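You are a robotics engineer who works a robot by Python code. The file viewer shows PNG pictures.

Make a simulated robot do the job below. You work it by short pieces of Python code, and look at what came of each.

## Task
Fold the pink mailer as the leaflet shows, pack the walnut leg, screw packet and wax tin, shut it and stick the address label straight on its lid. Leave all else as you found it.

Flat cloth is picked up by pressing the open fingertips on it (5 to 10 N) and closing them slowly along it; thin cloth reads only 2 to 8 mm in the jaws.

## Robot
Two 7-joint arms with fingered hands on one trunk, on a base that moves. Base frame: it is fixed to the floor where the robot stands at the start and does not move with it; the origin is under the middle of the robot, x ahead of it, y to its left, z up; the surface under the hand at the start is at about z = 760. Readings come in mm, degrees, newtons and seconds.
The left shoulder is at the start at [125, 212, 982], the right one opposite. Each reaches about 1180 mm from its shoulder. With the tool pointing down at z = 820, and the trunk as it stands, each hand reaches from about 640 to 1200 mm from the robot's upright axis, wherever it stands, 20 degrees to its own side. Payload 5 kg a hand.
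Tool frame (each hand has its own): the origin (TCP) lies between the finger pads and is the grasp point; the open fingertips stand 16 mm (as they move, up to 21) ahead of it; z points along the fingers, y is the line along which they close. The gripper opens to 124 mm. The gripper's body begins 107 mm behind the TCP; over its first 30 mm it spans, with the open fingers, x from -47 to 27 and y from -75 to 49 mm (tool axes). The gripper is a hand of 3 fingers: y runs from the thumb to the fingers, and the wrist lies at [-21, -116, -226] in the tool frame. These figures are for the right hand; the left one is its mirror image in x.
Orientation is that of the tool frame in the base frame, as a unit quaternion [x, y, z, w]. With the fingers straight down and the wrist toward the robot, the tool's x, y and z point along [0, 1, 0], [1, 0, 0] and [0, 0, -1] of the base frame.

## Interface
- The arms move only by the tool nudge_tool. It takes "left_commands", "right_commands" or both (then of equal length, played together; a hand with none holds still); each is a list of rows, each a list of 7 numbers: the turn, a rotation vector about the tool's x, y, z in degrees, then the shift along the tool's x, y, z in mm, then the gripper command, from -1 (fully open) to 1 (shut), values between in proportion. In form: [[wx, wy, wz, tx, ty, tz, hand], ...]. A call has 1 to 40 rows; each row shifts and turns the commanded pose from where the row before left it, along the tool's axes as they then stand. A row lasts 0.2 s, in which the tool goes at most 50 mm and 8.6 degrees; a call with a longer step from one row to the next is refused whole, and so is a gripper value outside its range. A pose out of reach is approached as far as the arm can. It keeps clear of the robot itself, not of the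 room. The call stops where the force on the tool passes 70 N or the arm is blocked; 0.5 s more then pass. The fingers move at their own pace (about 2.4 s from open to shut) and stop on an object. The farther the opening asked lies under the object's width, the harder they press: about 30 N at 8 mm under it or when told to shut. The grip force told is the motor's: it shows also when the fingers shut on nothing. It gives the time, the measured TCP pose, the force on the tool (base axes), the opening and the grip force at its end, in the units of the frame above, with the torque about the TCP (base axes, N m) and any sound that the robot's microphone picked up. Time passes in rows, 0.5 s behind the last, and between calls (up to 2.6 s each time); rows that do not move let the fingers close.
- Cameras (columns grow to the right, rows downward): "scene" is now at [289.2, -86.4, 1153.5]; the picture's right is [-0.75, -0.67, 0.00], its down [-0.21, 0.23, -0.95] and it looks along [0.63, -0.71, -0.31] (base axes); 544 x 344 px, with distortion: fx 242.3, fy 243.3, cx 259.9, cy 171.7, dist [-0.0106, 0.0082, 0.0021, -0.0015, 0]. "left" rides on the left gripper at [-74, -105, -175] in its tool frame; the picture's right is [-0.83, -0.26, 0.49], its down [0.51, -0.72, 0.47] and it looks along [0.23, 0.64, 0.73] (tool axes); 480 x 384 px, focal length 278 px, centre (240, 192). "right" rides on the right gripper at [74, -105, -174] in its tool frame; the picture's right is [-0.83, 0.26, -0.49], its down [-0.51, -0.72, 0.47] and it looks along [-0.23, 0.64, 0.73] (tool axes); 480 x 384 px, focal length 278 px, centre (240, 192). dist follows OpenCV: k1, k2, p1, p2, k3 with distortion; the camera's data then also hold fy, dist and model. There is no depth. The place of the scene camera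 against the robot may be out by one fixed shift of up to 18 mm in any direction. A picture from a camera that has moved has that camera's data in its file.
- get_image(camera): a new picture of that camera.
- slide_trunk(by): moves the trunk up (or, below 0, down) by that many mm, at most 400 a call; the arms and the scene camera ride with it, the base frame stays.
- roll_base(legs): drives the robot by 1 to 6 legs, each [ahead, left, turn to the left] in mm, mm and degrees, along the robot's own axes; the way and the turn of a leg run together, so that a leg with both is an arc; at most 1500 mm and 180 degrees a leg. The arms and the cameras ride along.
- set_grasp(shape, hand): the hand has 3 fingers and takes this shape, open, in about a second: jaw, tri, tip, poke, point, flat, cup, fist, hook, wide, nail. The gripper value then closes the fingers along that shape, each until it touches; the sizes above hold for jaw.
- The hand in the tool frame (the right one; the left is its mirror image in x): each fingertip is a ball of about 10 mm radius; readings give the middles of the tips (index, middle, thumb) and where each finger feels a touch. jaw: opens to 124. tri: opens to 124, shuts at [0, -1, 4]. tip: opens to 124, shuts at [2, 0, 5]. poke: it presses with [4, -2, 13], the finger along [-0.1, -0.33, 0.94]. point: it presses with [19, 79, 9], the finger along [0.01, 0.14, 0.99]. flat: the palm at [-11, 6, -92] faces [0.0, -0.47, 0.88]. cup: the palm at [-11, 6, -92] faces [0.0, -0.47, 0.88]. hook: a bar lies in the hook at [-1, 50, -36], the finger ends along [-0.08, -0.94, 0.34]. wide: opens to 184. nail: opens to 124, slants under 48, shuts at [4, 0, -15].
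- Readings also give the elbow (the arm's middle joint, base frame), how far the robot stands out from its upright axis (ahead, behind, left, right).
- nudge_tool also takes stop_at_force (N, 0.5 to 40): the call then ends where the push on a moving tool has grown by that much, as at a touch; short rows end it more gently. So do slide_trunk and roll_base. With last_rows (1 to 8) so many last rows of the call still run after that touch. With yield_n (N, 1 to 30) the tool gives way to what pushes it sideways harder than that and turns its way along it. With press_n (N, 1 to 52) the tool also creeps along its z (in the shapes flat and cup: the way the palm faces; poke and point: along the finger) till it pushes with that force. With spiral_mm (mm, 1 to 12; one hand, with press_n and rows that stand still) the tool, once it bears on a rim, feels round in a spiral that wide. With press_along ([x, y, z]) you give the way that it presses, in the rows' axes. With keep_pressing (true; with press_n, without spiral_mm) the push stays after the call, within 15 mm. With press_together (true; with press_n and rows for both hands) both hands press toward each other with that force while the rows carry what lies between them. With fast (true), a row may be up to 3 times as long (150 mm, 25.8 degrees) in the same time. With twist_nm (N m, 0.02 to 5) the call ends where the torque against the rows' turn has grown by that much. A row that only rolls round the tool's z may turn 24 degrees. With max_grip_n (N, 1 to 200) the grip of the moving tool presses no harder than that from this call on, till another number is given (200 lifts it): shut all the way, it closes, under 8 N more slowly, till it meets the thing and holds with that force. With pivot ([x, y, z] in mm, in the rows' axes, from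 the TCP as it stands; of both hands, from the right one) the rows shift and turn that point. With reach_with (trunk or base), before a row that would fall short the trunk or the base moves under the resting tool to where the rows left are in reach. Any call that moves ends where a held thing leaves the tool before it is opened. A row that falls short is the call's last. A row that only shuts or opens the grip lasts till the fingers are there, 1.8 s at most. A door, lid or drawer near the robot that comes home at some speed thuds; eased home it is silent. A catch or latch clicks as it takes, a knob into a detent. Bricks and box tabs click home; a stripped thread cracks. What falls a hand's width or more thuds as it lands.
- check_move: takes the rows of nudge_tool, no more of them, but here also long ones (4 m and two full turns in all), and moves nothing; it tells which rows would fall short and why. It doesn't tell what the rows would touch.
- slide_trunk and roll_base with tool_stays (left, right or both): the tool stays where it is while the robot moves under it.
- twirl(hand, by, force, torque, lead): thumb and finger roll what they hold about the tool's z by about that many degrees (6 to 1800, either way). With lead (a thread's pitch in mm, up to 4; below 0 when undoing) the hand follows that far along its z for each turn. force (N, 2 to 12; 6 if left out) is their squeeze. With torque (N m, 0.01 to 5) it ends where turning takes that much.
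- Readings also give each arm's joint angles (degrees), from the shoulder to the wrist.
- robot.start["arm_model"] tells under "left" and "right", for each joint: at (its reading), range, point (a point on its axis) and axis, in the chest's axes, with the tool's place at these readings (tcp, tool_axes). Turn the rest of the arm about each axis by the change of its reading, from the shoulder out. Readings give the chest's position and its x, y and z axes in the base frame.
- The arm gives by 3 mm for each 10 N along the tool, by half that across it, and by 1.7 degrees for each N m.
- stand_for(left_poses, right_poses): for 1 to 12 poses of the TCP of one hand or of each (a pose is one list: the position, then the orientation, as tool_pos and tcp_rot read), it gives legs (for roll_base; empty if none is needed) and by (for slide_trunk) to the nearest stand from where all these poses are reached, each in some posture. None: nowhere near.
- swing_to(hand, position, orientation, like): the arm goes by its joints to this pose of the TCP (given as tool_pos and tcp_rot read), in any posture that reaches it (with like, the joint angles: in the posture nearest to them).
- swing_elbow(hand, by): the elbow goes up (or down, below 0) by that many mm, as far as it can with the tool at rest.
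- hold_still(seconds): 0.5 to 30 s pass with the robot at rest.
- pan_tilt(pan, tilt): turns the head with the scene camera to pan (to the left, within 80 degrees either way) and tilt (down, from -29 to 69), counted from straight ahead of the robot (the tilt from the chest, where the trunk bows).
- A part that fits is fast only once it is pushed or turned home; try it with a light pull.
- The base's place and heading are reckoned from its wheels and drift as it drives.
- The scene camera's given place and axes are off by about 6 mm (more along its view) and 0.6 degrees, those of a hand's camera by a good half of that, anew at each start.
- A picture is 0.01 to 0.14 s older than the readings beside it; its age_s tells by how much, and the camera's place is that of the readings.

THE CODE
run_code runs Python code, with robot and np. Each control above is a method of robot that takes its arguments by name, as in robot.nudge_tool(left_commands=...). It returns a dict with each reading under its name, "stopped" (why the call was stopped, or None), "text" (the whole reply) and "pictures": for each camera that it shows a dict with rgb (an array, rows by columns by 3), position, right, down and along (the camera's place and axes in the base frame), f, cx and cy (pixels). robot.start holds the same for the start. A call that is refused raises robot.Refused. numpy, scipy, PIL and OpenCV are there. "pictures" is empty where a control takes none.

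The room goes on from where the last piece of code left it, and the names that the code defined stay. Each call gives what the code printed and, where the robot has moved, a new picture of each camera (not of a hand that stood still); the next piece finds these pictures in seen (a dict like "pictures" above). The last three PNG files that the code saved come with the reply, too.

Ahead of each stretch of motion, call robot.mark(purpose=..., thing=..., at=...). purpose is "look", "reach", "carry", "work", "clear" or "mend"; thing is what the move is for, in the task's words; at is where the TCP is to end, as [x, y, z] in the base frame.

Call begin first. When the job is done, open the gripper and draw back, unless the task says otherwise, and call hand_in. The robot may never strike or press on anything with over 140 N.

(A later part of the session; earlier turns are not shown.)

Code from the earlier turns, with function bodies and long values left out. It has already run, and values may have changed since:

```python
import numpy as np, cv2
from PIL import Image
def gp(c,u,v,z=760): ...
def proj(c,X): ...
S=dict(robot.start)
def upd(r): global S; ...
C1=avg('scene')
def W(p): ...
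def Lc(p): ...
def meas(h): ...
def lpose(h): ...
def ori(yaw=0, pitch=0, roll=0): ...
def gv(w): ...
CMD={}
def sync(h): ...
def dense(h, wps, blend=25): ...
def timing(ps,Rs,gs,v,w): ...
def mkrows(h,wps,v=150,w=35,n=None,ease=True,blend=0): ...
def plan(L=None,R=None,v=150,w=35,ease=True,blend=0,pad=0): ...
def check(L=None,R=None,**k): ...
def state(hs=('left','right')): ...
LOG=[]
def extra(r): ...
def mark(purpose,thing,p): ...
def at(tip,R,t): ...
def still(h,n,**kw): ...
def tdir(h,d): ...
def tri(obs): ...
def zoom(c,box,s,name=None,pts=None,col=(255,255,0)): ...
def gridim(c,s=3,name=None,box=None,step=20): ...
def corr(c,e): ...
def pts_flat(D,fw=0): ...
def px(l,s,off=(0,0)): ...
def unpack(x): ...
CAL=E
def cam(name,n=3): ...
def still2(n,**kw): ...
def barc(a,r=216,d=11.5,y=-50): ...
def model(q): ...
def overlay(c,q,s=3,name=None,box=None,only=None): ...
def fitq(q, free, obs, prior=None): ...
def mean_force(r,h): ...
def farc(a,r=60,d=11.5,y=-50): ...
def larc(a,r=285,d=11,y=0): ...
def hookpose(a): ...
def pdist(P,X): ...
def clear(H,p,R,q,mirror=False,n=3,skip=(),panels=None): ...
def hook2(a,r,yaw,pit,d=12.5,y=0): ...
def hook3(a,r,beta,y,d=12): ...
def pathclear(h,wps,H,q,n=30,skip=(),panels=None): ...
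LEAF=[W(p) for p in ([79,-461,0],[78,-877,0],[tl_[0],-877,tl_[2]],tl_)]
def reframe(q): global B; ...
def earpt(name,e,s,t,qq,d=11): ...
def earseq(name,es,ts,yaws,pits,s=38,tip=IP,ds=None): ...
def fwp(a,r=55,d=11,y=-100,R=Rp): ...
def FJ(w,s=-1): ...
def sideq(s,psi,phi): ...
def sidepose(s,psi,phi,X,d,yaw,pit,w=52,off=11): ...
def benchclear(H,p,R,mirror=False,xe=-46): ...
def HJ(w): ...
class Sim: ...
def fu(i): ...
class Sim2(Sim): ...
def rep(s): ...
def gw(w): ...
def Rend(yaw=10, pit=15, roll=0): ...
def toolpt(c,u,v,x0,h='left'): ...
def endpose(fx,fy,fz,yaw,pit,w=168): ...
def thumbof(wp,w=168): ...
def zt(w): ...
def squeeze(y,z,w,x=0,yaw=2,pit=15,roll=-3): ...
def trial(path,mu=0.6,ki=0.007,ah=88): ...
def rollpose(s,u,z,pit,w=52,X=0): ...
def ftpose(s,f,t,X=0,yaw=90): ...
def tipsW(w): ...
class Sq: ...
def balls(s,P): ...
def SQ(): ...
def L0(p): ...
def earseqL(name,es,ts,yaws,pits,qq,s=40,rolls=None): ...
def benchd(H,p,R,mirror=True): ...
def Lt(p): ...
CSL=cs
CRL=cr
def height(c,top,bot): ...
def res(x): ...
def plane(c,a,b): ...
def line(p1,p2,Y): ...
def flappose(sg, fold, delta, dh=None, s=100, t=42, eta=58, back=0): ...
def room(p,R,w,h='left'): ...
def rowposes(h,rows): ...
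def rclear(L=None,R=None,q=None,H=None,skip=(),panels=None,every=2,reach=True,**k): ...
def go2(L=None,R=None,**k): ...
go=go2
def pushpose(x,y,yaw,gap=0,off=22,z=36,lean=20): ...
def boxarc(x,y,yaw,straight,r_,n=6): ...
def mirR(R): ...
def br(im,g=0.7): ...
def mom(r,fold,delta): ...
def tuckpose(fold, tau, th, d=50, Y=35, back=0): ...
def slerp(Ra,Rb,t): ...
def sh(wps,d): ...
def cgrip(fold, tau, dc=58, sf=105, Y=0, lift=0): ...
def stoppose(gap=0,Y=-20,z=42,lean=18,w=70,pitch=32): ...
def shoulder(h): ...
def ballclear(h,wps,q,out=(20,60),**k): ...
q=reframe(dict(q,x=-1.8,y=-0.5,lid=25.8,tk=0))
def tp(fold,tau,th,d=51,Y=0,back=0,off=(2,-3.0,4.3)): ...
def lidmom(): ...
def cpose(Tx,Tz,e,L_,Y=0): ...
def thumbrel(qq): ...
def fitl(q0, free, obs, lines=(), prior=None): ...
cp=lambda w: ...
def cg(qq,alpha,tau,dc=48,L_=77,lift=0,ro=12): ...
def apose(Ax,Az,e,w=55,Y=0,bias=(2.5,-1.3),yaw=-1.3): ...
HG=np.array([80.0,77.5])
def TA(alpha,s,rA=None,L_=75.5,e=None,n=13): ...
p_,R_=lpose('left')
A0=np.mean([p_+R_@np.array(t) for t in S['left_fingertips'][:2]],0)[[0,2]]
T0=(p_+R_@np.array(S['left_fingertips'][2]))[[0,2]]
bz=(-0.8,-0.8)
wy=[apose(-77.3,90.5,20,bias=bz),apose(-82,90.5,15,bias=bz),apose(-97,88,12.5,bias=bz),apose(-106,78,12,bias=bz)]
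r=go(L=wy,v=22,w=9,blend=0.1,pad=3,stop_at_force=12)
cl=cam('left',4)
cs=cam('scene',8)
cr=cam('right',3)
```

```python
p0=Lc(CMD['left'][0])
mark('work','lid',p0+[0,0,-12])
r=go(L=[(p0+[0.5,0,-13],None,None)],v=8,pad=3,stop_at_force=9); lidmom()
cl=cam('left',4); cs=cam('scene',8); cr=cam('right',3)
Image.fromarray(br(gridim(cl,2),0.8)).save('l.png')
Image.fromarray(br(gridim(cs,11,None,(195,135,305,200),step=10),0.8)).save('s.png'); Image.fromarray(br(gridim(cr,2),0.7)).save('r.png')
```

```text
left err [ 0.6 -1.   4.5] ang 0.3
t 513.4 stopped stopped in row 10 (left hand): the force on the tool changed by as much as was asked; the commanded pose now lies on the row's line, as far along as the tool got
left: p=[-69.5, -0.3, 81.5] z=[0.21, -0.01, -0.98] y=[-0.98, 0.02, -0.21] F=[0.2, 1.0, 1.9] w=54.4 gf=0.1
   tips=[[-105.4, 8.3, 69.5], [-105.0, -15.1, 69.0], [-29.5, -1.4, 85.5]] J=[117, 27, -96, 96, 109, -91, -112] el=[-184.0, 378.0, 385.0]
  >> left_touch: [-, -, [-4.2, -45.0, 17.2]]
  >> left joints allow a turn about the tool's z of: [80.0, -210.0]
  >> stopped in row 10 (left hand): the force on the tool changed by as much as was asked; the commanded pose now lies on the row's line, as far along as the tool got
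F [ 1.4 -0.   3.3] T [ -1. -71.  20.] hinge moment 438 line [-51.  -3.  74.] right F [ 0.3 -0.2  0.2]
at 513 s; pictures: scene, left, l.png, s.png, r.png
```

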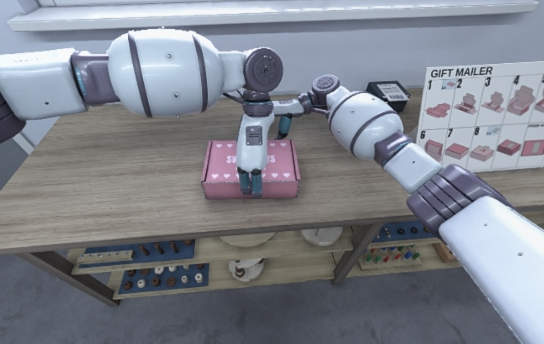

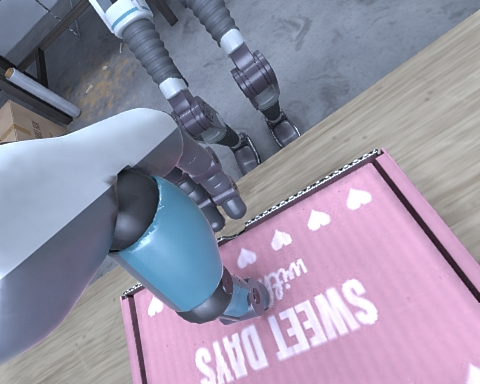

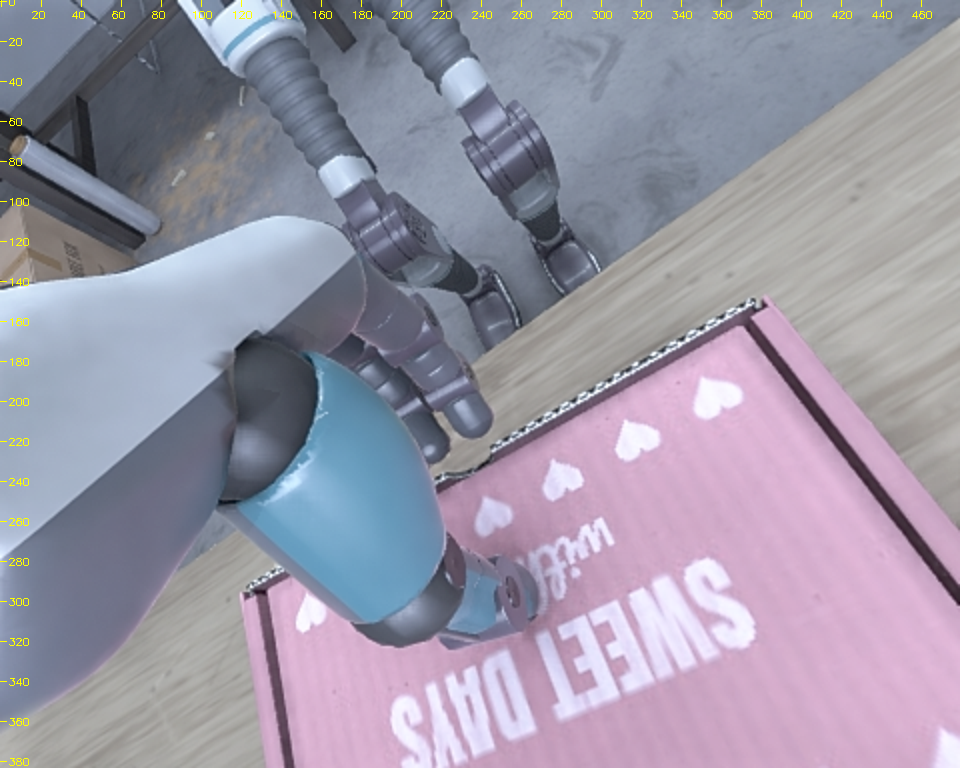

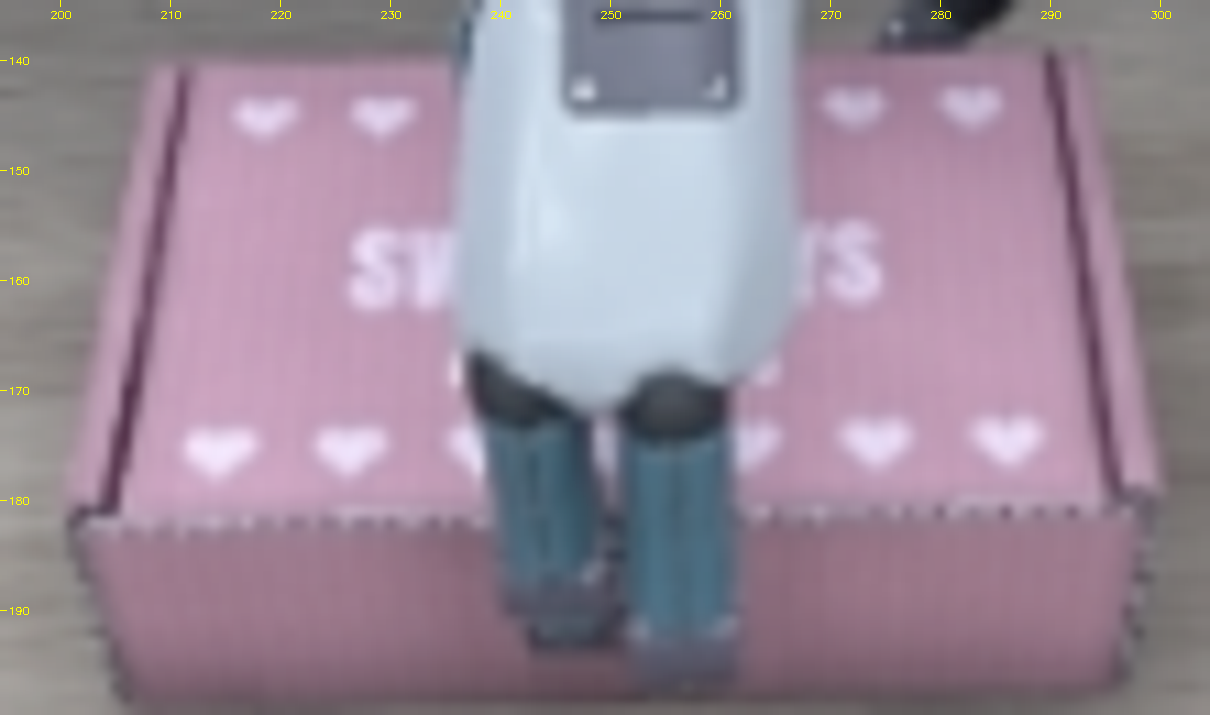

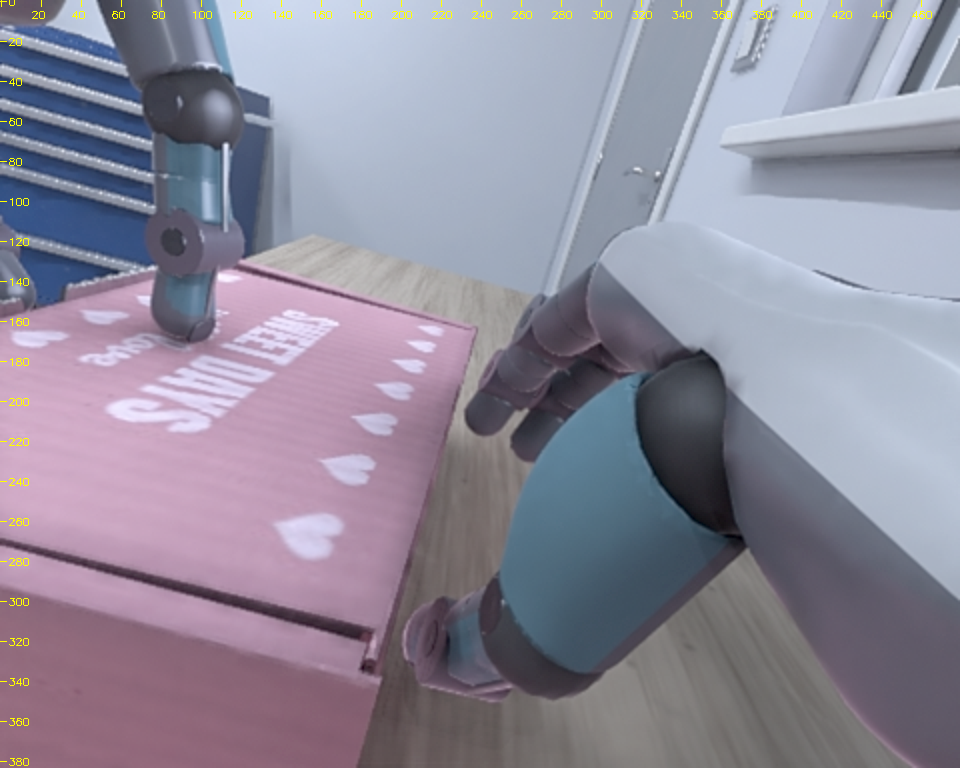

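```python
print(r['text'][-600:])
p0=Lc(CMD['left'][0])
mark('clear','lid',p0+[0,0,14])
r=go(L=[(p0+[0,0,14],None,None)],v=14,pad=4); lidmom()
cl=cam('left',4); cs=cam('scene',8); cr=cam('right',3)
Image.fromarray(br(gridim(cs,11,None,(195,135,305,200),step=10),0.8)).save('s.png'); Image.fromarray(br(gridim(cr,2),0.7)).save('r.png')
```

```text
: [88.1, 19.7, -51.2, 52.9, 119.9, -81.1, -67.6]
right_elbow: [274.3, -1248.0, 951.2]
left joints allow a turn about the tool's z of: [80.0, -210.0]
trunk travel left (down, up): [-377.0, 186.0]
robot x, y, heading: [-142.5, -829.3, -9.2]
stands out: [950.0, 278.0, 477.0, 441.0]
chest position: [-79.1, -839.8, 1192.6]
chest axes: [[0.8452, -0.1372, -0.5166], [0.1602, 0.9871, 0.0], [0.5099, -0.0827, 0.8563]]
head pan, tilt: [0.0, 48.1]
stopped in row 10 (left hand): the force on the tool changed by as much as was asked; the commanded pose now lies on the row's line, as far along as the tool got
left err [ 0.6 -0.4 -1.9] ang 0.2
t 515.5 stopped None
left: p=[-68.9, -0.7, 93.6] z=[0.21, -0.0, -0.98] y=[-0.98, 0.02, -0.21] F=[-0.2, 1.2, 0.5] w=54.3 gf=0.0
   tips=[[-104.9, 7.9, 81.7], [-104.5, -15.4, 81.1], [-30.2, -1.8, 97.3]] J=[118, 27, -95, 96, 110, -92, -111] el=[-182.0, 379.0, 390.0]
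  >> left_mean force: [0.15, -0.23, -0.04]
  >> right_mean force: [0.17, -0.13, 0.15]
  >> left joints allow a turn about the tool's z of: [80.0, -250.0]
F [ 0.2 -0.2 -0. ] T [ 0.  0. 10.] hinge moment -3 line [-96. -24.  94.] right F [ 0.2 -0.1  0.2]
at 516 s; pictures: scene, left, s.png, r.png
```

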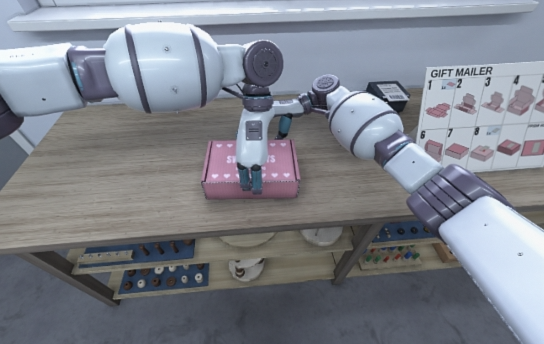

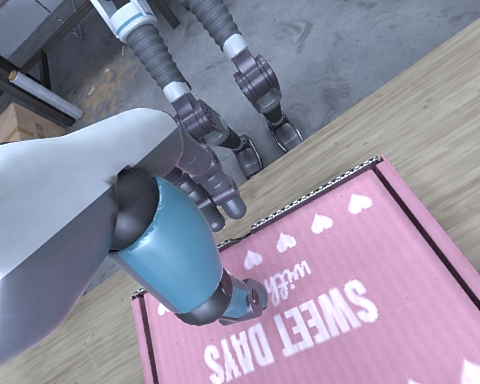

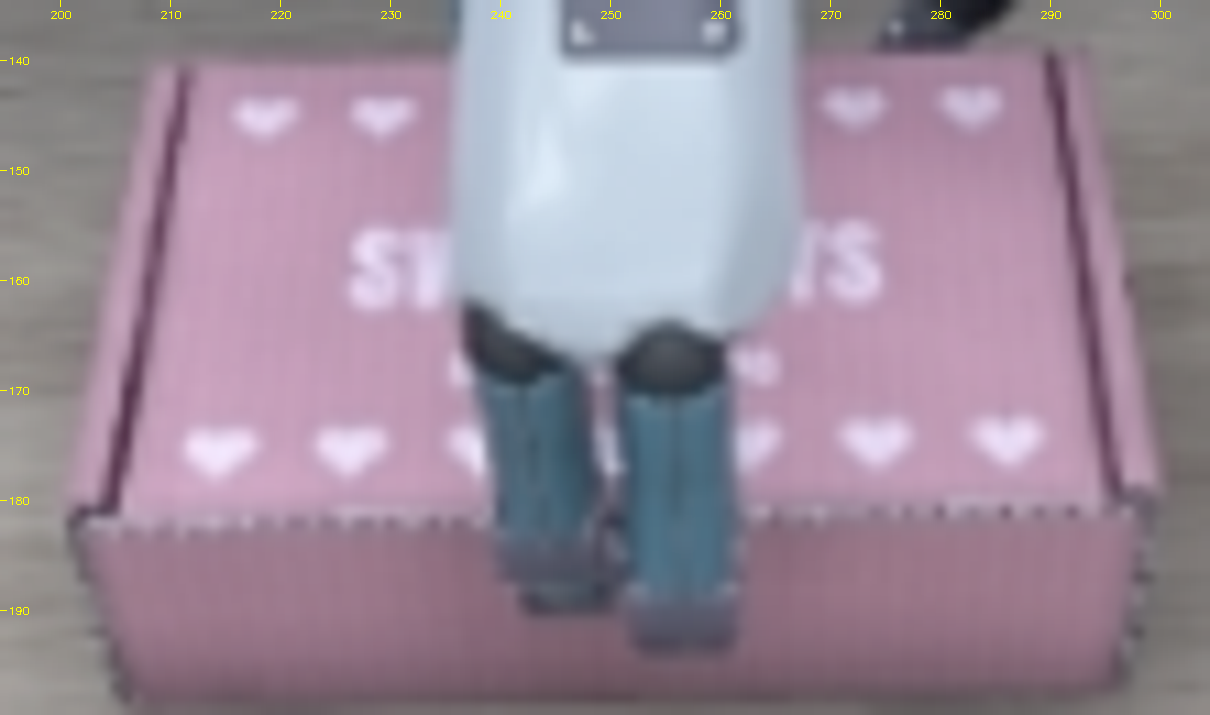

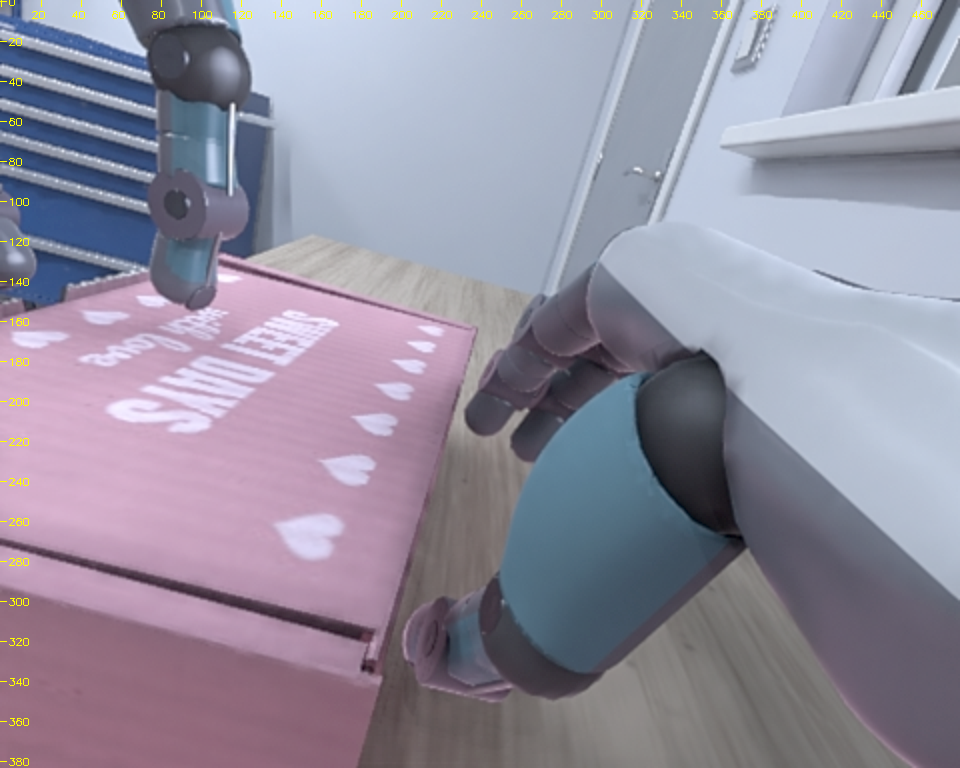

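```python
cs=cam('scene',16)
Image.fromarray(br(gridim(cs,14,None,(355,70,435,125),step=5),0.8)).save('s.png')
gridim(cs,2,'s2.png')
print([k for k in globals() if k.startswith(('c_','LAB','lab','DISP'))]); print(Lc(np.array(LEAF)).round() if np.array(LEAF).ndim==1 else [Lc(x).round() for x in LEAF])
import glob; print(sorted(glob.glob('*.png')))
```

```text
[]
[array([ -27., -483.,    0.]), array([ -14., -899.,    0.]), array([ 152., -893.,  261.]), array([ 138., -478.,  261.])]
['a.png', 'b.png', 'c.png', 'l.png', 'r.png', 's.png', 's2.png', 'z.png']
at 516 s; pictures: s.png, s2.png
```

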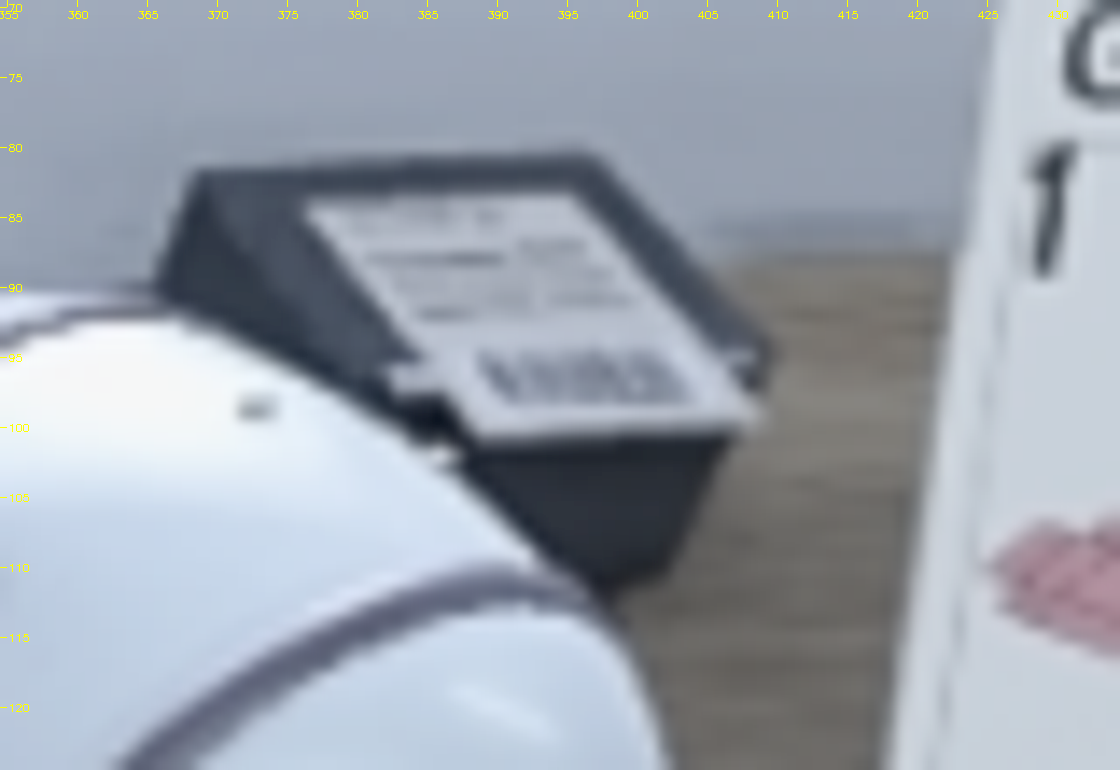

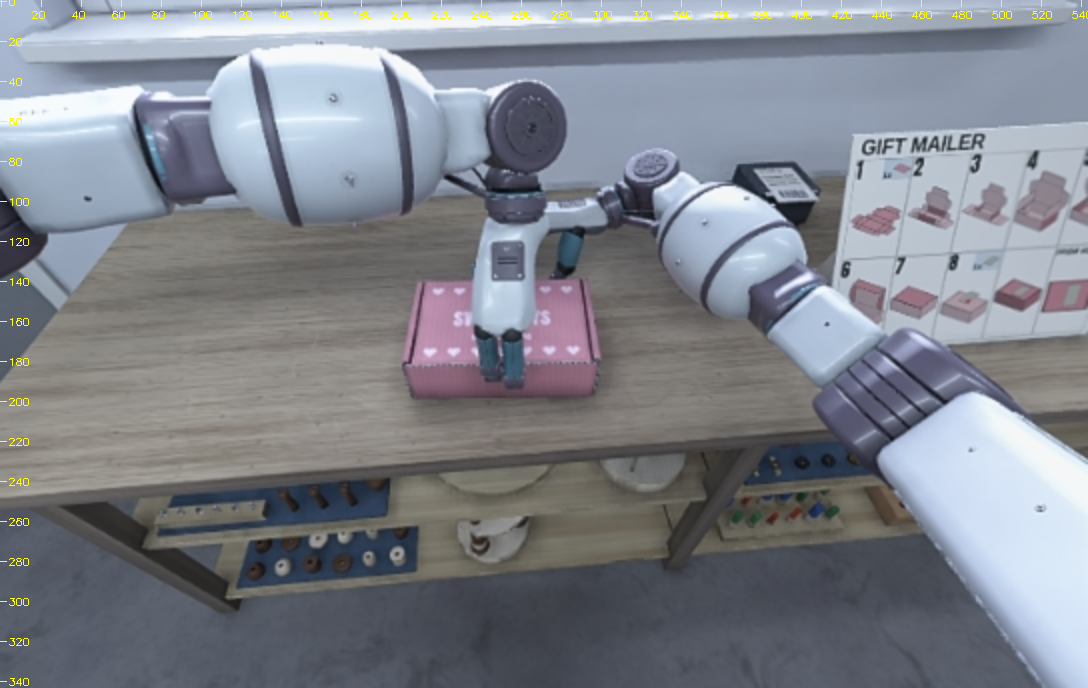

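```python
Pd=gp(cs,392,92,760.3+60); print(Lc(Pd))
cand=[]
for i,r_ in enumerate(LOG):
    for n,c_ in (r_.get('pictures') or {}).items():
        c2=corr(c_,CAL[n]); d=(Pd-np.array(c2['position']))@np.array(c2['along'])
        if d<50: continue
        u,v=proj(c2,Pd)[0]; Hh,Wd=c2['rgb'].shape[:2]
        if 15<u<Wd-15 and 15<v<Hh-15:
            pt=c2['rgb'][int(v)-3:int(v)+4,int(u)-3:int(u)+4].mean((0,1))
            cand.append((i,n,r_['time'],Lc(c2['position']).round().tolist(),round(d),round(u),round(v)))
last=None
for c_ in cand:
    if c_[1]!='scene' or last is None or np.linalg.norm(np.array(c_[3])-last)>15: print(c_)
    if c_[1]=='scene': last=np.array(c_[3])
```

```text
[ 351.24443387 -553.93744804   60.        ]
at 516 s; pictures: none, as the robot has not moved
```

```python
print(len(LOG),[ (i,list(r_['pictures'])) for i,r_ in enumerate(LOG) if r_.get('pictures')][-10:])
for k,v in list(globals().items()):
    if isinstance(v,dict) and 'rgb' in v and 'position' in v:
        d=(Pd-np.array(v['position']))@np.array(v['along']); uv=proj(v,Pd)[0]
        print(k,v['rgb'].shape[:2],Lc(v['position']).round(),round(d),uv.round())
```

```text
158 []
C1 (344, 544) [-480.  -10.  579.] 999 [382. 169.]
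cr (384, 480) [  70. -205.  162.] -274 [   5. -100.]
cl (384, 480) [  3.  69. 289.] 165 [-237. 1330.]
cs (344, 544) [-478.   -8.  555.] 934 [392.  92.]
c0 (344, 544) [-489.   -9.  579.] 1008 [381. 166.]
lc (384, 480) [-475. 1140. -560.] 695 [  -9. -509.]
CSL (344, 544) [-408.  -11.  553.] 886 [399. 102.]
CRL (384, 480) [  70. -265.  279.] 335 [431. 368.]
at 516 s; pictures: none, as the robot has not moved
```

```python
Image.fromarray(br(gridim(CRL,8,None,(370,310,480,384),step=10),0.8)).save('r.png')
Image.fromarray(br(gridim(CSL,14,None,(360,80,440,135),step=5),0.8)).save('s.png')
Image.fromarray(br(gridim(C1,14,None,(345,145,425,200),step=5),0.8)).save('s2.png')
```

```text
at 516 s; pictures: r.png, s.png, s2.png
```

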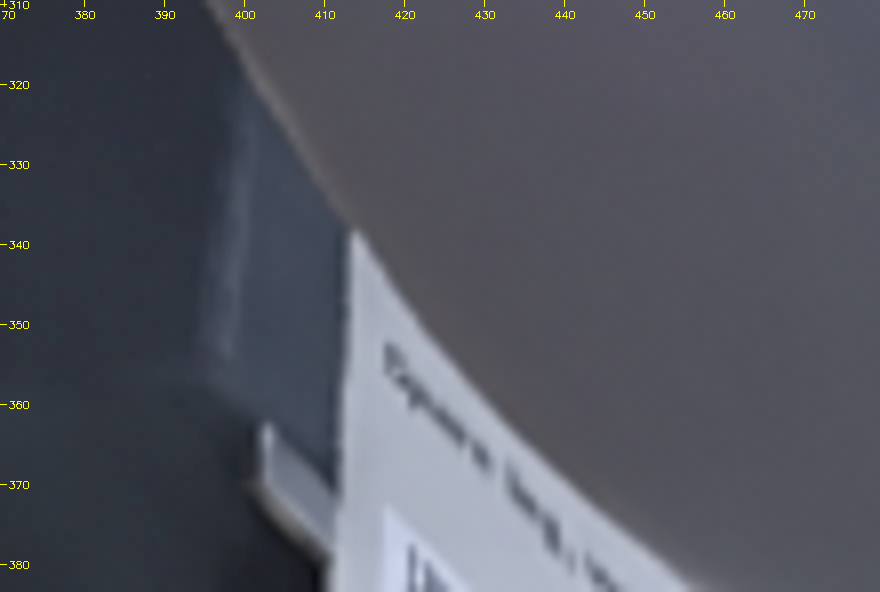

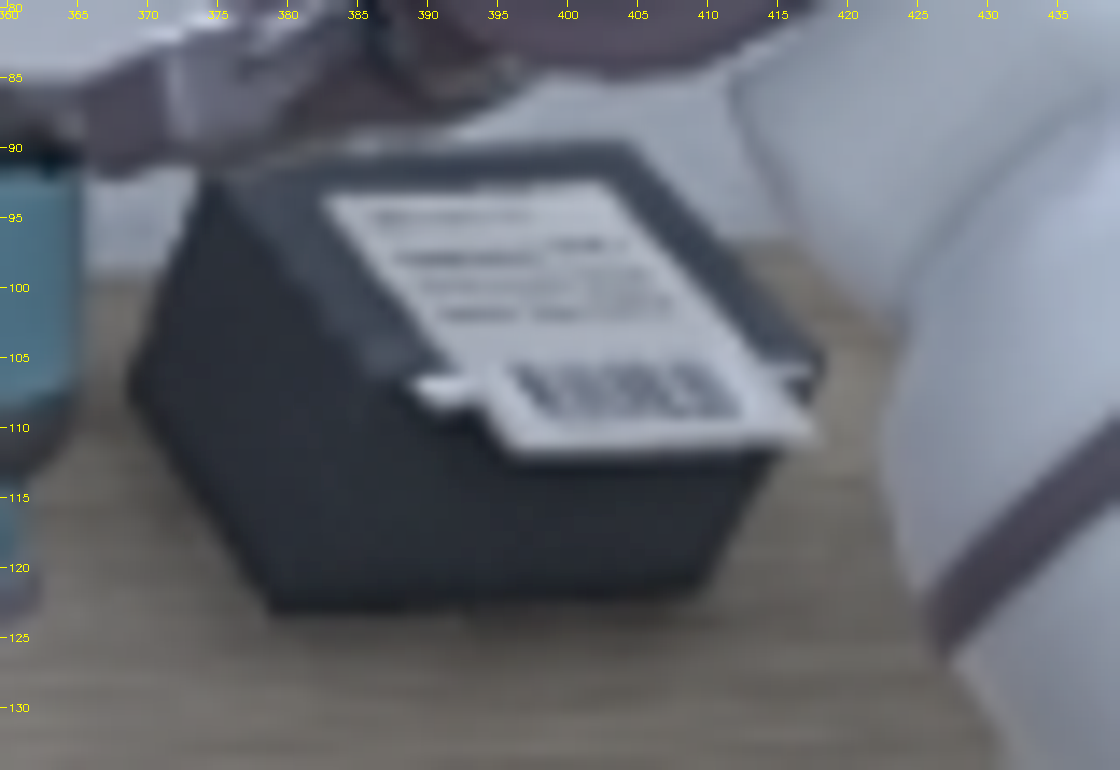

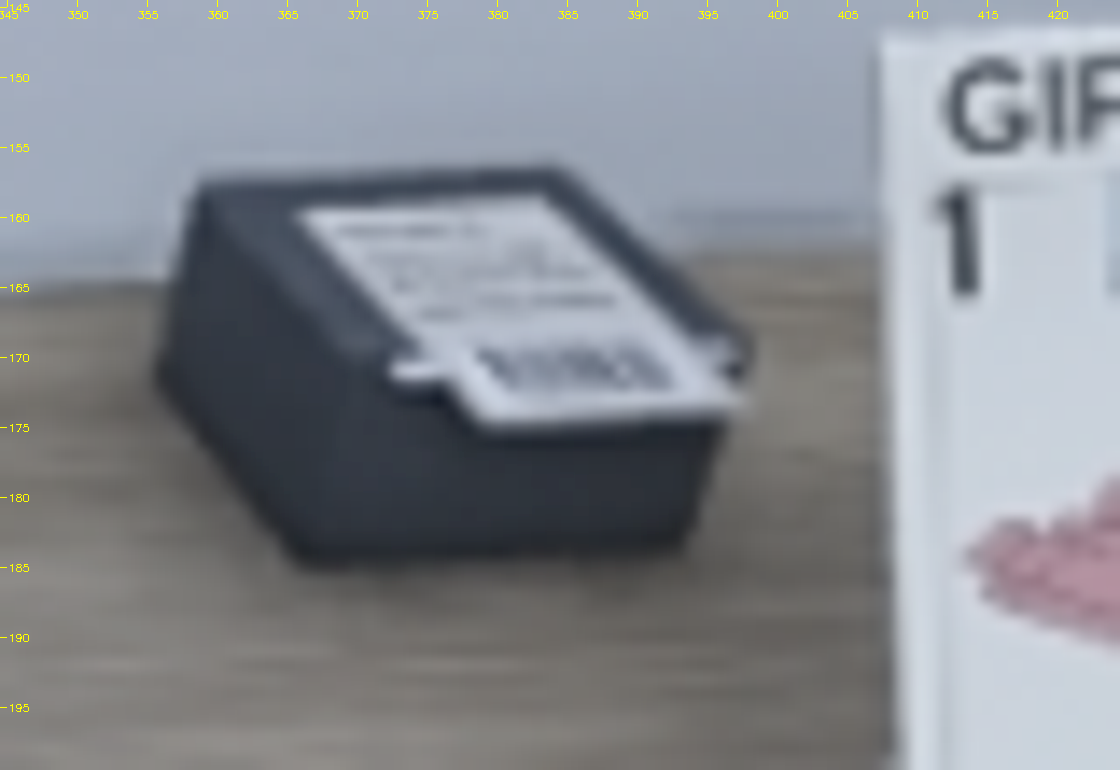

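```python
for c_,bot,top in [(CSL,[(368.7,107.5),(378.8,123.2),(409.8,121.5)],[(374,92),(385.5,106.8),(418.3,105)]),(C1,[(355.5,171.5),(365.7,185),(393.3,183.8)],[(358.7,157.6),(368.5,170.3),(398,169)])]:
    for b,t in zip(bot,top):
        P=gp(c_,*b,760.3); hs=np.linspace(20,130,221); e=[np.linalg.norm(proj(c_,P+[0,0,h])[0]-t) for h in hs]; print(Lc(P).round(),hs[np.argmin(e)],round(min(e),1))
X,res=tri([(CRL,402.5,368),(CSL,389,107.3),(C1,372.3,171),(cs,382.5,96.7)]); print(Lc(X).round(1),res)
for h in (70,80):
    for c_,pts in [(CSL,[(382.3,93.5),(402.3,92.3),(418,110.8),(396,112.3)]),(C1,[(365.3,159.6),(383.2,158.4),(398,173.5),(379,175)]),(cs,[(376,83.8),(395.3,83.2),(409.5,99.7),(388.5,101.3)])]:
        print(h,[Lc(gp(c_,*p,760.3+h))[:2].round().tolist() for p in pts])
```

```text
[ 409. -480.    0.] 67.5 0.5
[ 307. -482.    0.] 70.0 0.5
[ 312. -603.    0.] 70.0 0.6
[ 431. -483.    0.] 71.5 0.2
[ 325. -486.    0.] 70.0 1.2
[ 329. -606.    0.] 72.0 0.4
[ 274.9 -472.    92.9] [[-1.5, 0.0], [0.2, -0.8], [0.9, 1.5], [-0.7, -1.3]]
70 [[395.0, -504.0], [400.0, -583.0], [279.0, -584.0], [274.0, -504.0]]
70 [[415.0, -506.0], [422.0, -589.0], [300.0, -589.0], [292.0, -509.0]]
70 [[398.0, -504.0], [399.0, -583.0], [279.0, -585.0], [272.0, -504.0]]
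80 [[378.0, -493.0], [383.0, -571.0], [265.0, -572.0], [259.0, -494.0]]
80 [[397.0, -496.0], [405.0, -578.0], [284.0, -578.0], [277.0, -499.0]]
80 [[380.0, -494.0], [381.0, -571.0], [264.0, -573.0], [257.0, -494.0]]
at 516 s; pictures: none, as the robot has not moved
```

```python
gridim(CRL,2,'r.png'); Image.fromarray(br(gridim(CSL,5,None,(340,60,544,220),step=10),0.9)).save('s.png')
print([Lc(gp(CSL,*p,760.3)).round() for p in [(390,149.5),(423,195)]])
Image.fromarray(br(gridim(cs,8,None,(410,110,544,180),step=10),0.9)).save('s2.png')
```

```text
[array([ 165., -467.,    0.]), array([ -23., -485.,    0.])]
at 516 s; pictures: r.png, s.png, s2.png
```

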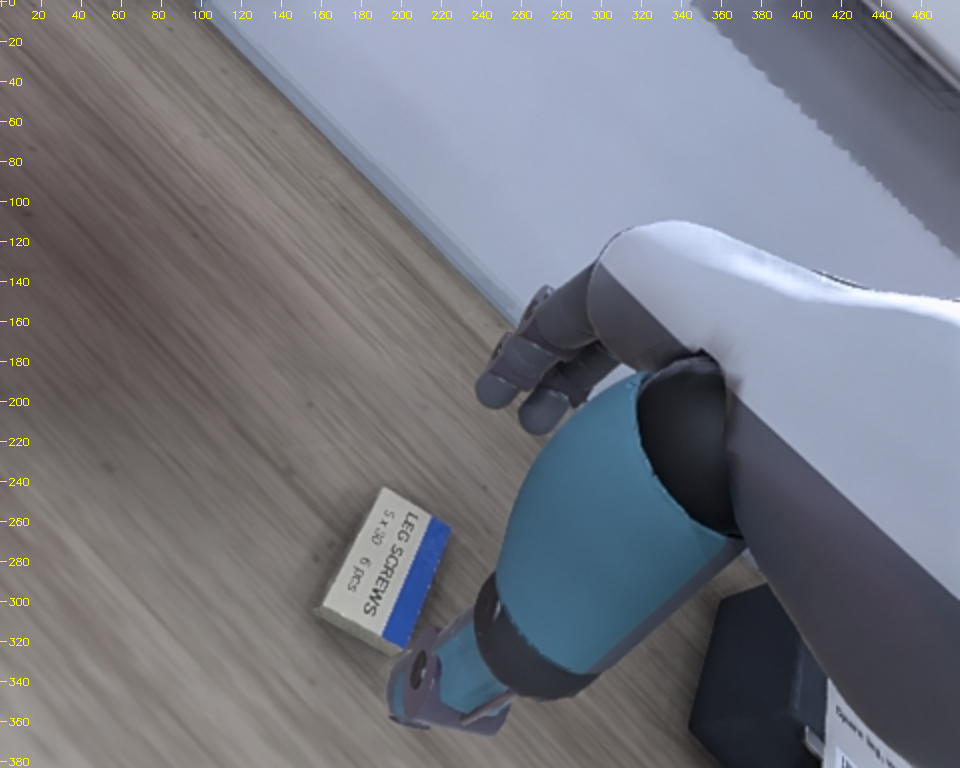

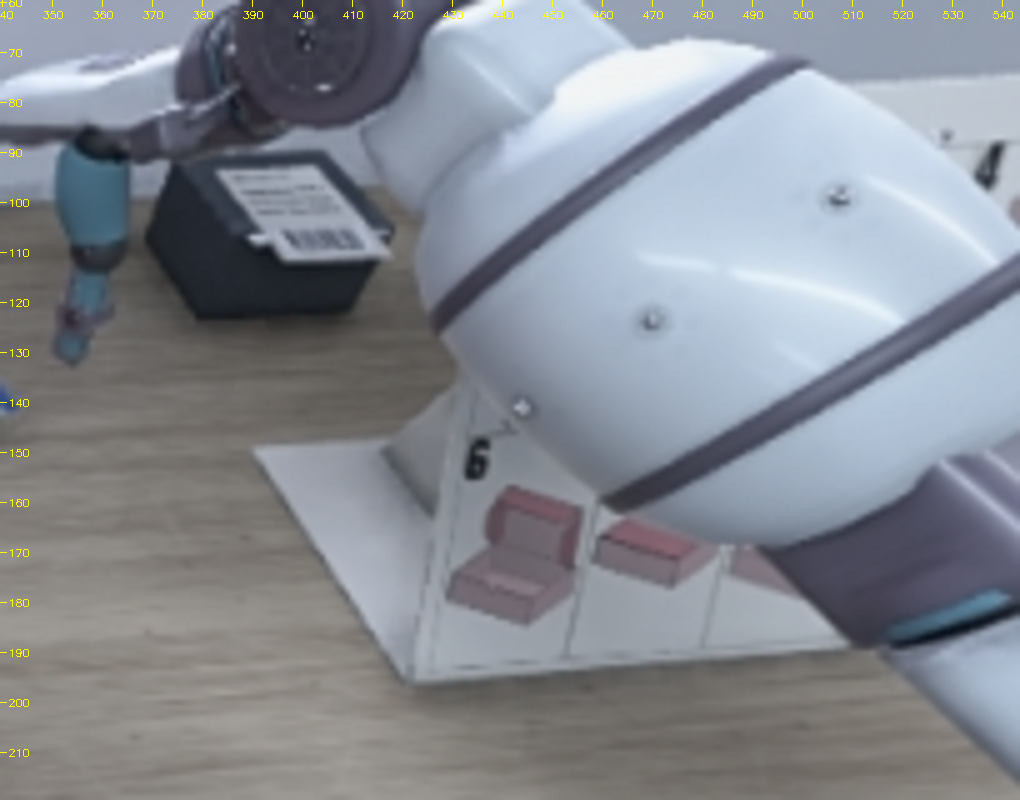

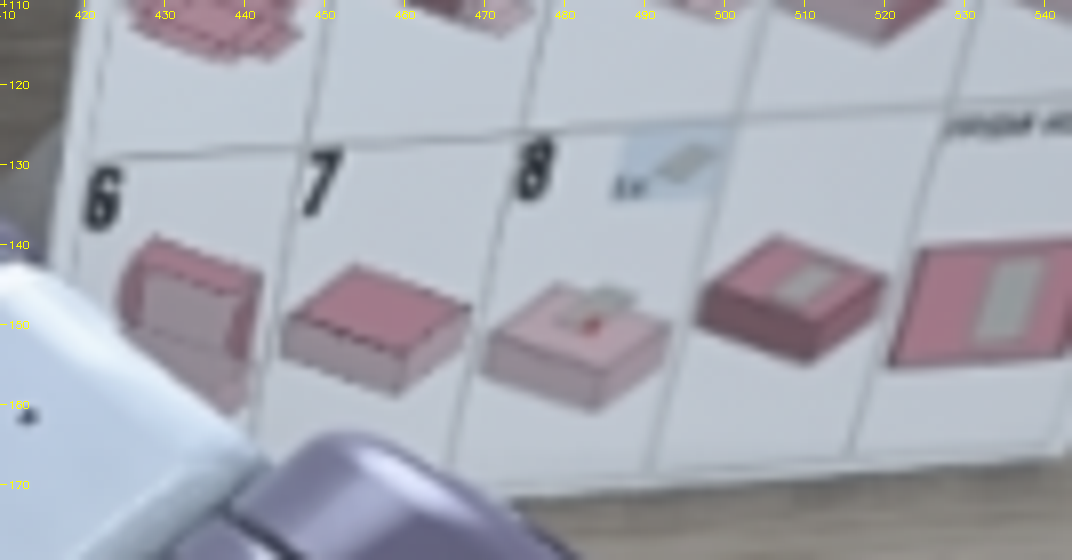

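```python
q=dict(q,lid=90,bw=91,tk=88,duL=89,duR=89,x=-4,y=-1.5,yaw=-1.5)
def top(hd,p):
    hd,p=np.radians([hd,p]); h=np.array([np.cos(hd),np.sin(hd),0]); z=np.cos(p)*h-np.sin(p)*np.array([0,0,1.]); y=-np.sin(p)*h-np.cos(p)*np.array([0,0,1.])
    return np.array([np.cross(y,z),y,z]).T
Rk=top(-48,15); Pk=np.array([289,-524,71.])-Rk@np.array([0,0,4.3])
def roomk(p,R,w):
    for k,(x,r_) in HJ(w).items():
        X=p+R@(np.array(x)*[-1,1,1]); print(k,X.round().tolist(),'leaf %.0f bench %.0f'%(pdist(np.array(LEAF),W(X))-r_,X[2]-r_),end=' | ')
    print()
roomk(Pk,Rk,20)
d=np.array([-65,190,0.])
pl_,Rl_=lpose('left'); pr,Rr=lpose('right')
wl=[(pl_+[-5,0,45],Rl_,None),([-100,-15,230],top(-48,28),gv(24))]
wr5=[(pr+[22,-25,25],Rr,None),([115,-170,160],ori(80,15,0),gv(40)),([-60,-270,170],ori(65,5,0),gv(10)),([-225,-300,140],ori(55,0,0),1)]
rclear(L=wl,R=wr5,q=q,v=150,w=35,blend=0.25); ballclear('right',wr5,q,v=150,w=35,blend=0.25)
check(L=wl+sh([([150,-380,150],top(-48,20),None),(Pk-50*Rk[:,2],Rk,None),(Pk,Rk,None)],d),v=200,w=36)
print('carton',Lc(gp(cl,70,139,0)).round(),'feet',Lc(gp(cl,250,170,0)).round(),Lc(gp(cl,290,145,0)).round())
```

```text
palm [210.0, -443.0, 91.0] leaf 125 bench 61 | palm2 [195.0, -435.0, 147.0] leaf 82 bench 112 | wb [180.0, -425.0, 198.0] leaf 46 bench 158 | wr [145.0, -395.0, 243.0] leaf 24 bench 183 | cam [247.0, -367.0, 219.0] leaf 135 bench 194 | stalk [216.0, -391.0, 214.0] leaf 113 bench 202 | imcp [227.0, -443.0, 55.0] leaf 173 bench 40 | mmcp [208.0, -460.0, 55.0] leaf 155 bench 40 | it [292.0, -514.0, 52.0] leaf 231 bench 42 | i1 [279.0, -499.0, 34.0] leaf 228 bench 23 | i2 [257.0, -475.0, 27.0] leaf 212 bench 14 | mt [274.0, -531.0, 52.0] leaf 215 bench 42 | m1 [260.0, -516.0, 34.0] leaf 212 bench 23 | m2 [239.0, -492.0, 27.0] leaf 196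 bench 14 | tt [292.0, -528.0, 90.0] leaf 208 bench 79 | tk [280.0, -514.0, 117.0] leaf 181 bench 103 | tm [262.0, -494.0, 131.0] leaf 159 bench 117 | tp1 [241.0, -478.0, 140.0] leaf 131 bench 120 | tp2 [225.0, -464.0, 148.0] leaf 111 bench 126 | 
left 20 rows; min box (12, 'mt', 'fw') leaflet 425 bench 77
    15mt/fw 28mt/fw 39mt/fw 47it/fw 52it/fw 56it/fw 59it/fw 63it/fw 67it/fw 72it/fw 76it/fw 81it/fw 86it/fw 91it/fw 95i1/fw 99i1/fw 102i1/fw 106i1/fw 110i1/fw 112i1/fw
right 20 rows; min box (12, 'tt', 'bw') leaflet 101 bench 14
    15tt/bw 24tt/bw 29tt/bw 29tt/soR 45tt/soR 68tt/soR 76it/soR 80it/soR 87it/soR 96it/soR 107it/soR 120it/stR 130i1/stR 137i1/soR 140i1/soR 144i1/soR 152i1/soR 165i1/soR 179m2/soR 185m2/soR
every row is in reach
left fingertips at the last pose, as now bent (base frame): [[467.0, -907.0, 954.0], [448.0, -920.0, 954.0], [480.0, -940.0, 1021.0]]
right fingertips at the last pose, as now bent (base frame): [[328.0, -1149.0, 899.0], [348.0, -1165.0, 899.0], [274.0, -1222.0, 900.0]]
right forearm box/leaflet/bench [76. 92. 75.] end [357. 341. 131.]
24 rows: left hand would fall short: row 19, 20, 21, 22, 23, 24 (row 19: the arm would meet the other arm; short by 38.0 mm and 1.0 degrees; the last pose is in reach with the trunk moved by -150.0 mm; with reach_with the robot looks for a place from which the rows are in reach)
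left fingertips at the last pose, as now bent (base frame): [[749.0, -1268.0, 792.0], [730.0, -1281.0, 792.0], [753.0, -1288.0, 864.0]]
carton [-1718. -1178.  -760.] feet [-662. -121. -760.] [-657.   85. -760.]
at 516 s; pictures: scene
```

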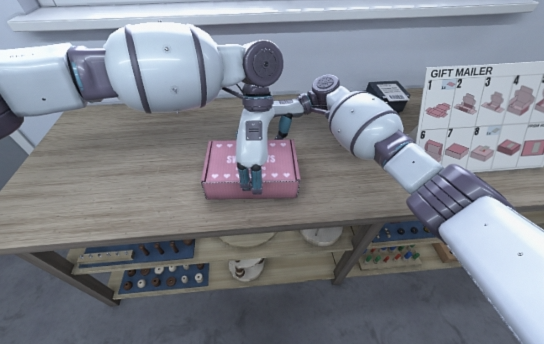

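```python
wl=[(pl_+[-5,0,45],Rl_,None),([-100,-15,230],top(-50,28),gv(24))]
wr5=[(pr+[22,-25,25],Rr,None),([112,-165,160],ori(80,12,0),gv(50)),([-60,-260,170],ori(65,5,0),gv(50)),([-225,-300,140],ori(55,0,0),gv(50))]
mark('clear','pink mailer',wl[-1][0])
r=go(L=wl,R=wr5,v=150,w=35,blend=0.25,pad=1)
check(L=sh([([150,-380,150],top(-52,20),None),(Pk-50*Rk[:,2],top(-52,15),None),(Pk,top(-52,15),None)],d),v=200,w=36)
cs=cam('scene',8); cl=cam('left',3); overlay(cs,q,6,'s.png',box=(170,110,330,220),only=('lid','fw','so')); gridim(cl,2,'l.png');
```

```text
left err [ 1.6 -1.1 -1.5] ang 0.5
right err [-1.6  0.3  3.4] ang 0.3
t 520.2 stopped None
left: p=[-98.4, -16.1, 228.5] z=[0.56, -0.68, -0.48] y=[-0.31, 0.36, -0.88] F=[-0.2, -0.2, 0.4] w=21.9 gf=0.1
   tips=[[-95.3, -7.8, 215.6], [-114.2, -21.3, 210.3], [-95.3, -18.6, 236.3]] J=[122, 47, -89, 132, 77, -71, -141] el=[-263.0, 519.0, 431.0]
right: p=[-226.6, -299.7, 143.4] z=[-0.0, -0.0, -1.0] y=[0.57, 0.82, -0.0] F=[-0.3, 0.2, -0.1] w=50.6 gf=0.0
   tips=[[-213.3, -266.3, 138.5], [-194.2, -280.2, 137.6], [-247.8, -329.1, 140.8]] J=[78, 88, -54, 135, 92, -50, -13] el=[-611.0, -692.0, 406.0]
  >> left joints allow a turn about the tool's z of: [80.0, -240.0]
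  >> right joints allow a turn about the tool's z of: [30.0, -190.0]
13 rows: every row is in reach
left fingertips at the last pose, as now bent (base frame): [[751.0, -1271.0, 815.0], [731.0, -1282.0, 810.0], [747.0, -1278.0, 837.0]]
at 520 s; pictures: scene, right, left, s.png, l.png
```

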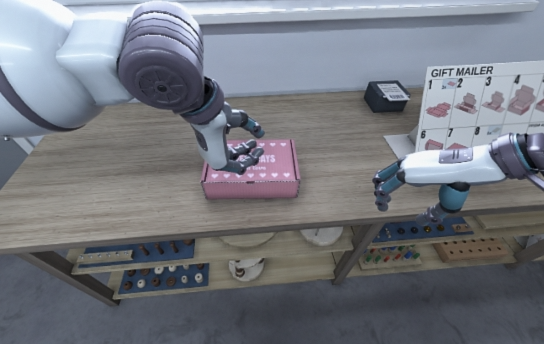

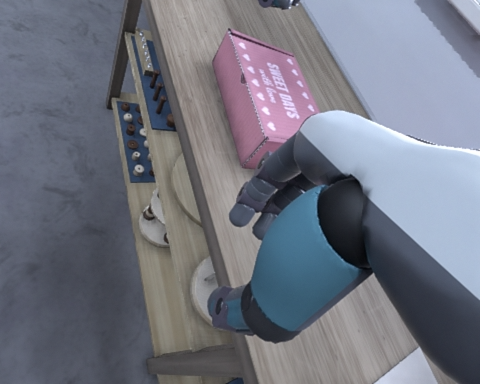

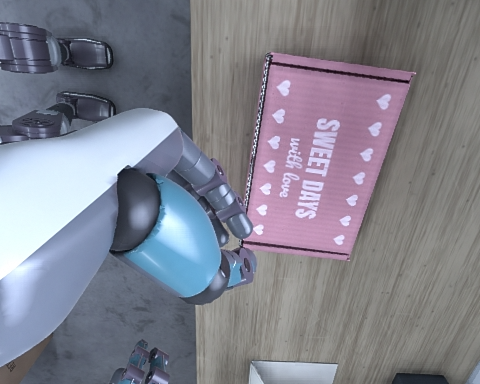

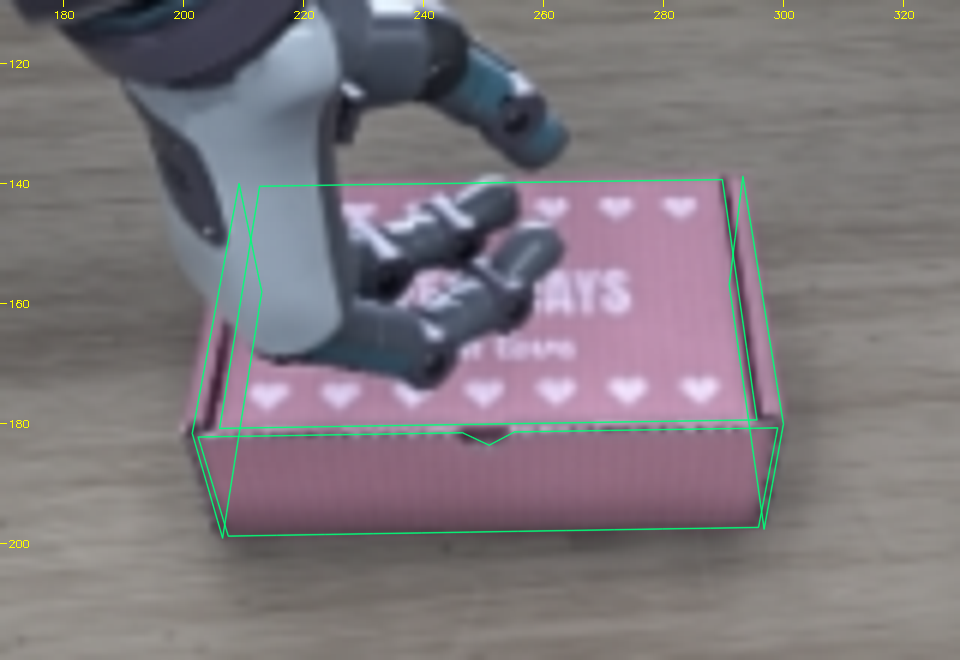

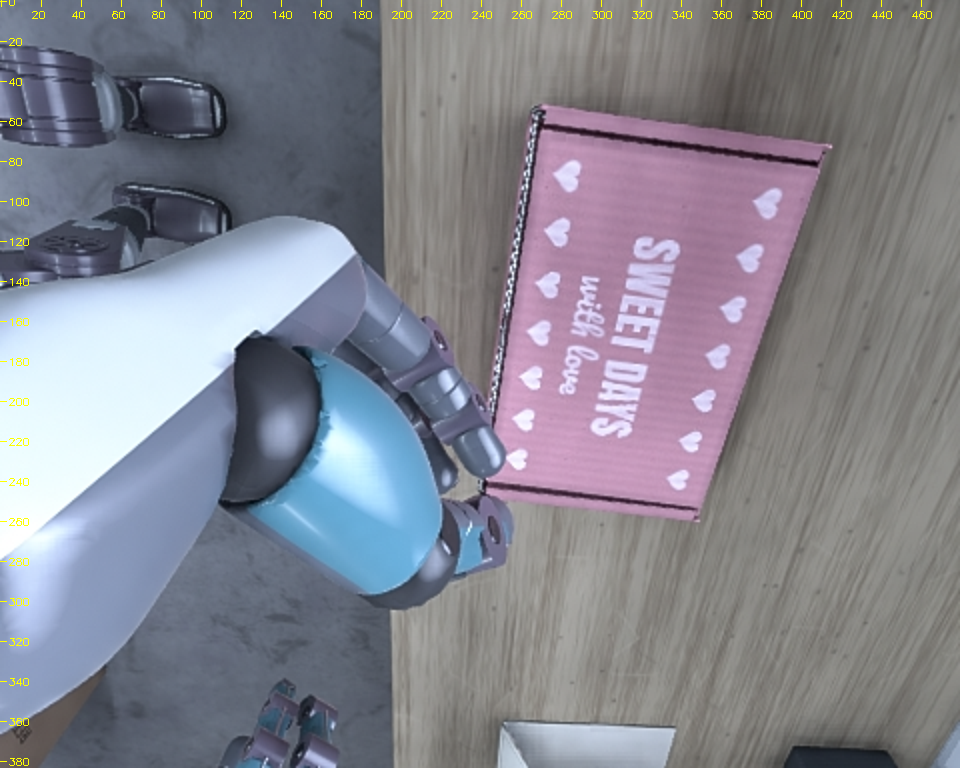

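```python
CL_BOX=cam('left',6)
mark('reach','address label',Pk)
r=upd(robot.roll_base(legs=[[65,-190,0]])); LOG.append(r)
for h in('left','right'): sync(h)
state(); extra(r); print([l for l in r['text'].split('\n') if l.startswith('robot x')])
cs=cam('scene',10); cl=cam('left',6); gridim(cl,2,'l.png'); gridim(cs,2,'s.png');
```

```text
left: p=[-41.0, -202.8, 228.9] z=[0.56, -0.68, -0.48] y=[-0.31, 0.36, -0.88] F=[-0.8, -0.4, 1.1] w=22.9 gf=0.1
   tips=[[-38.6, -193.7, 207.9], [-57.1, -208.4, 207.7], [-31.8, -213.9, 246.1]] J=[122, 47, -89, 132, 77, -72, -141] el=[-205.0, 331.0, 427.0]
right: p=[-167.0, -487.9, 145.1] z=[-0.01, -0.0, -1.0] y=[0.57, 0.82, -0.01] F=[0.1, -0.3, -0.1] w=50.6 gf=0.0
   tips=[[-154.0, -454.4, 140.2], [-134.7, -468.2, 139.2], [-188.0, -517.4, 142.6]] J=[78, 88, -54, 135, 92, -50, -13] el=[-551.0, -883.0, 404.0]
['robot x, y, heading: [-111.5, -1026.1, -8.9]']
at 523 s; pictures: scene, right, left, l.png, s.png
```

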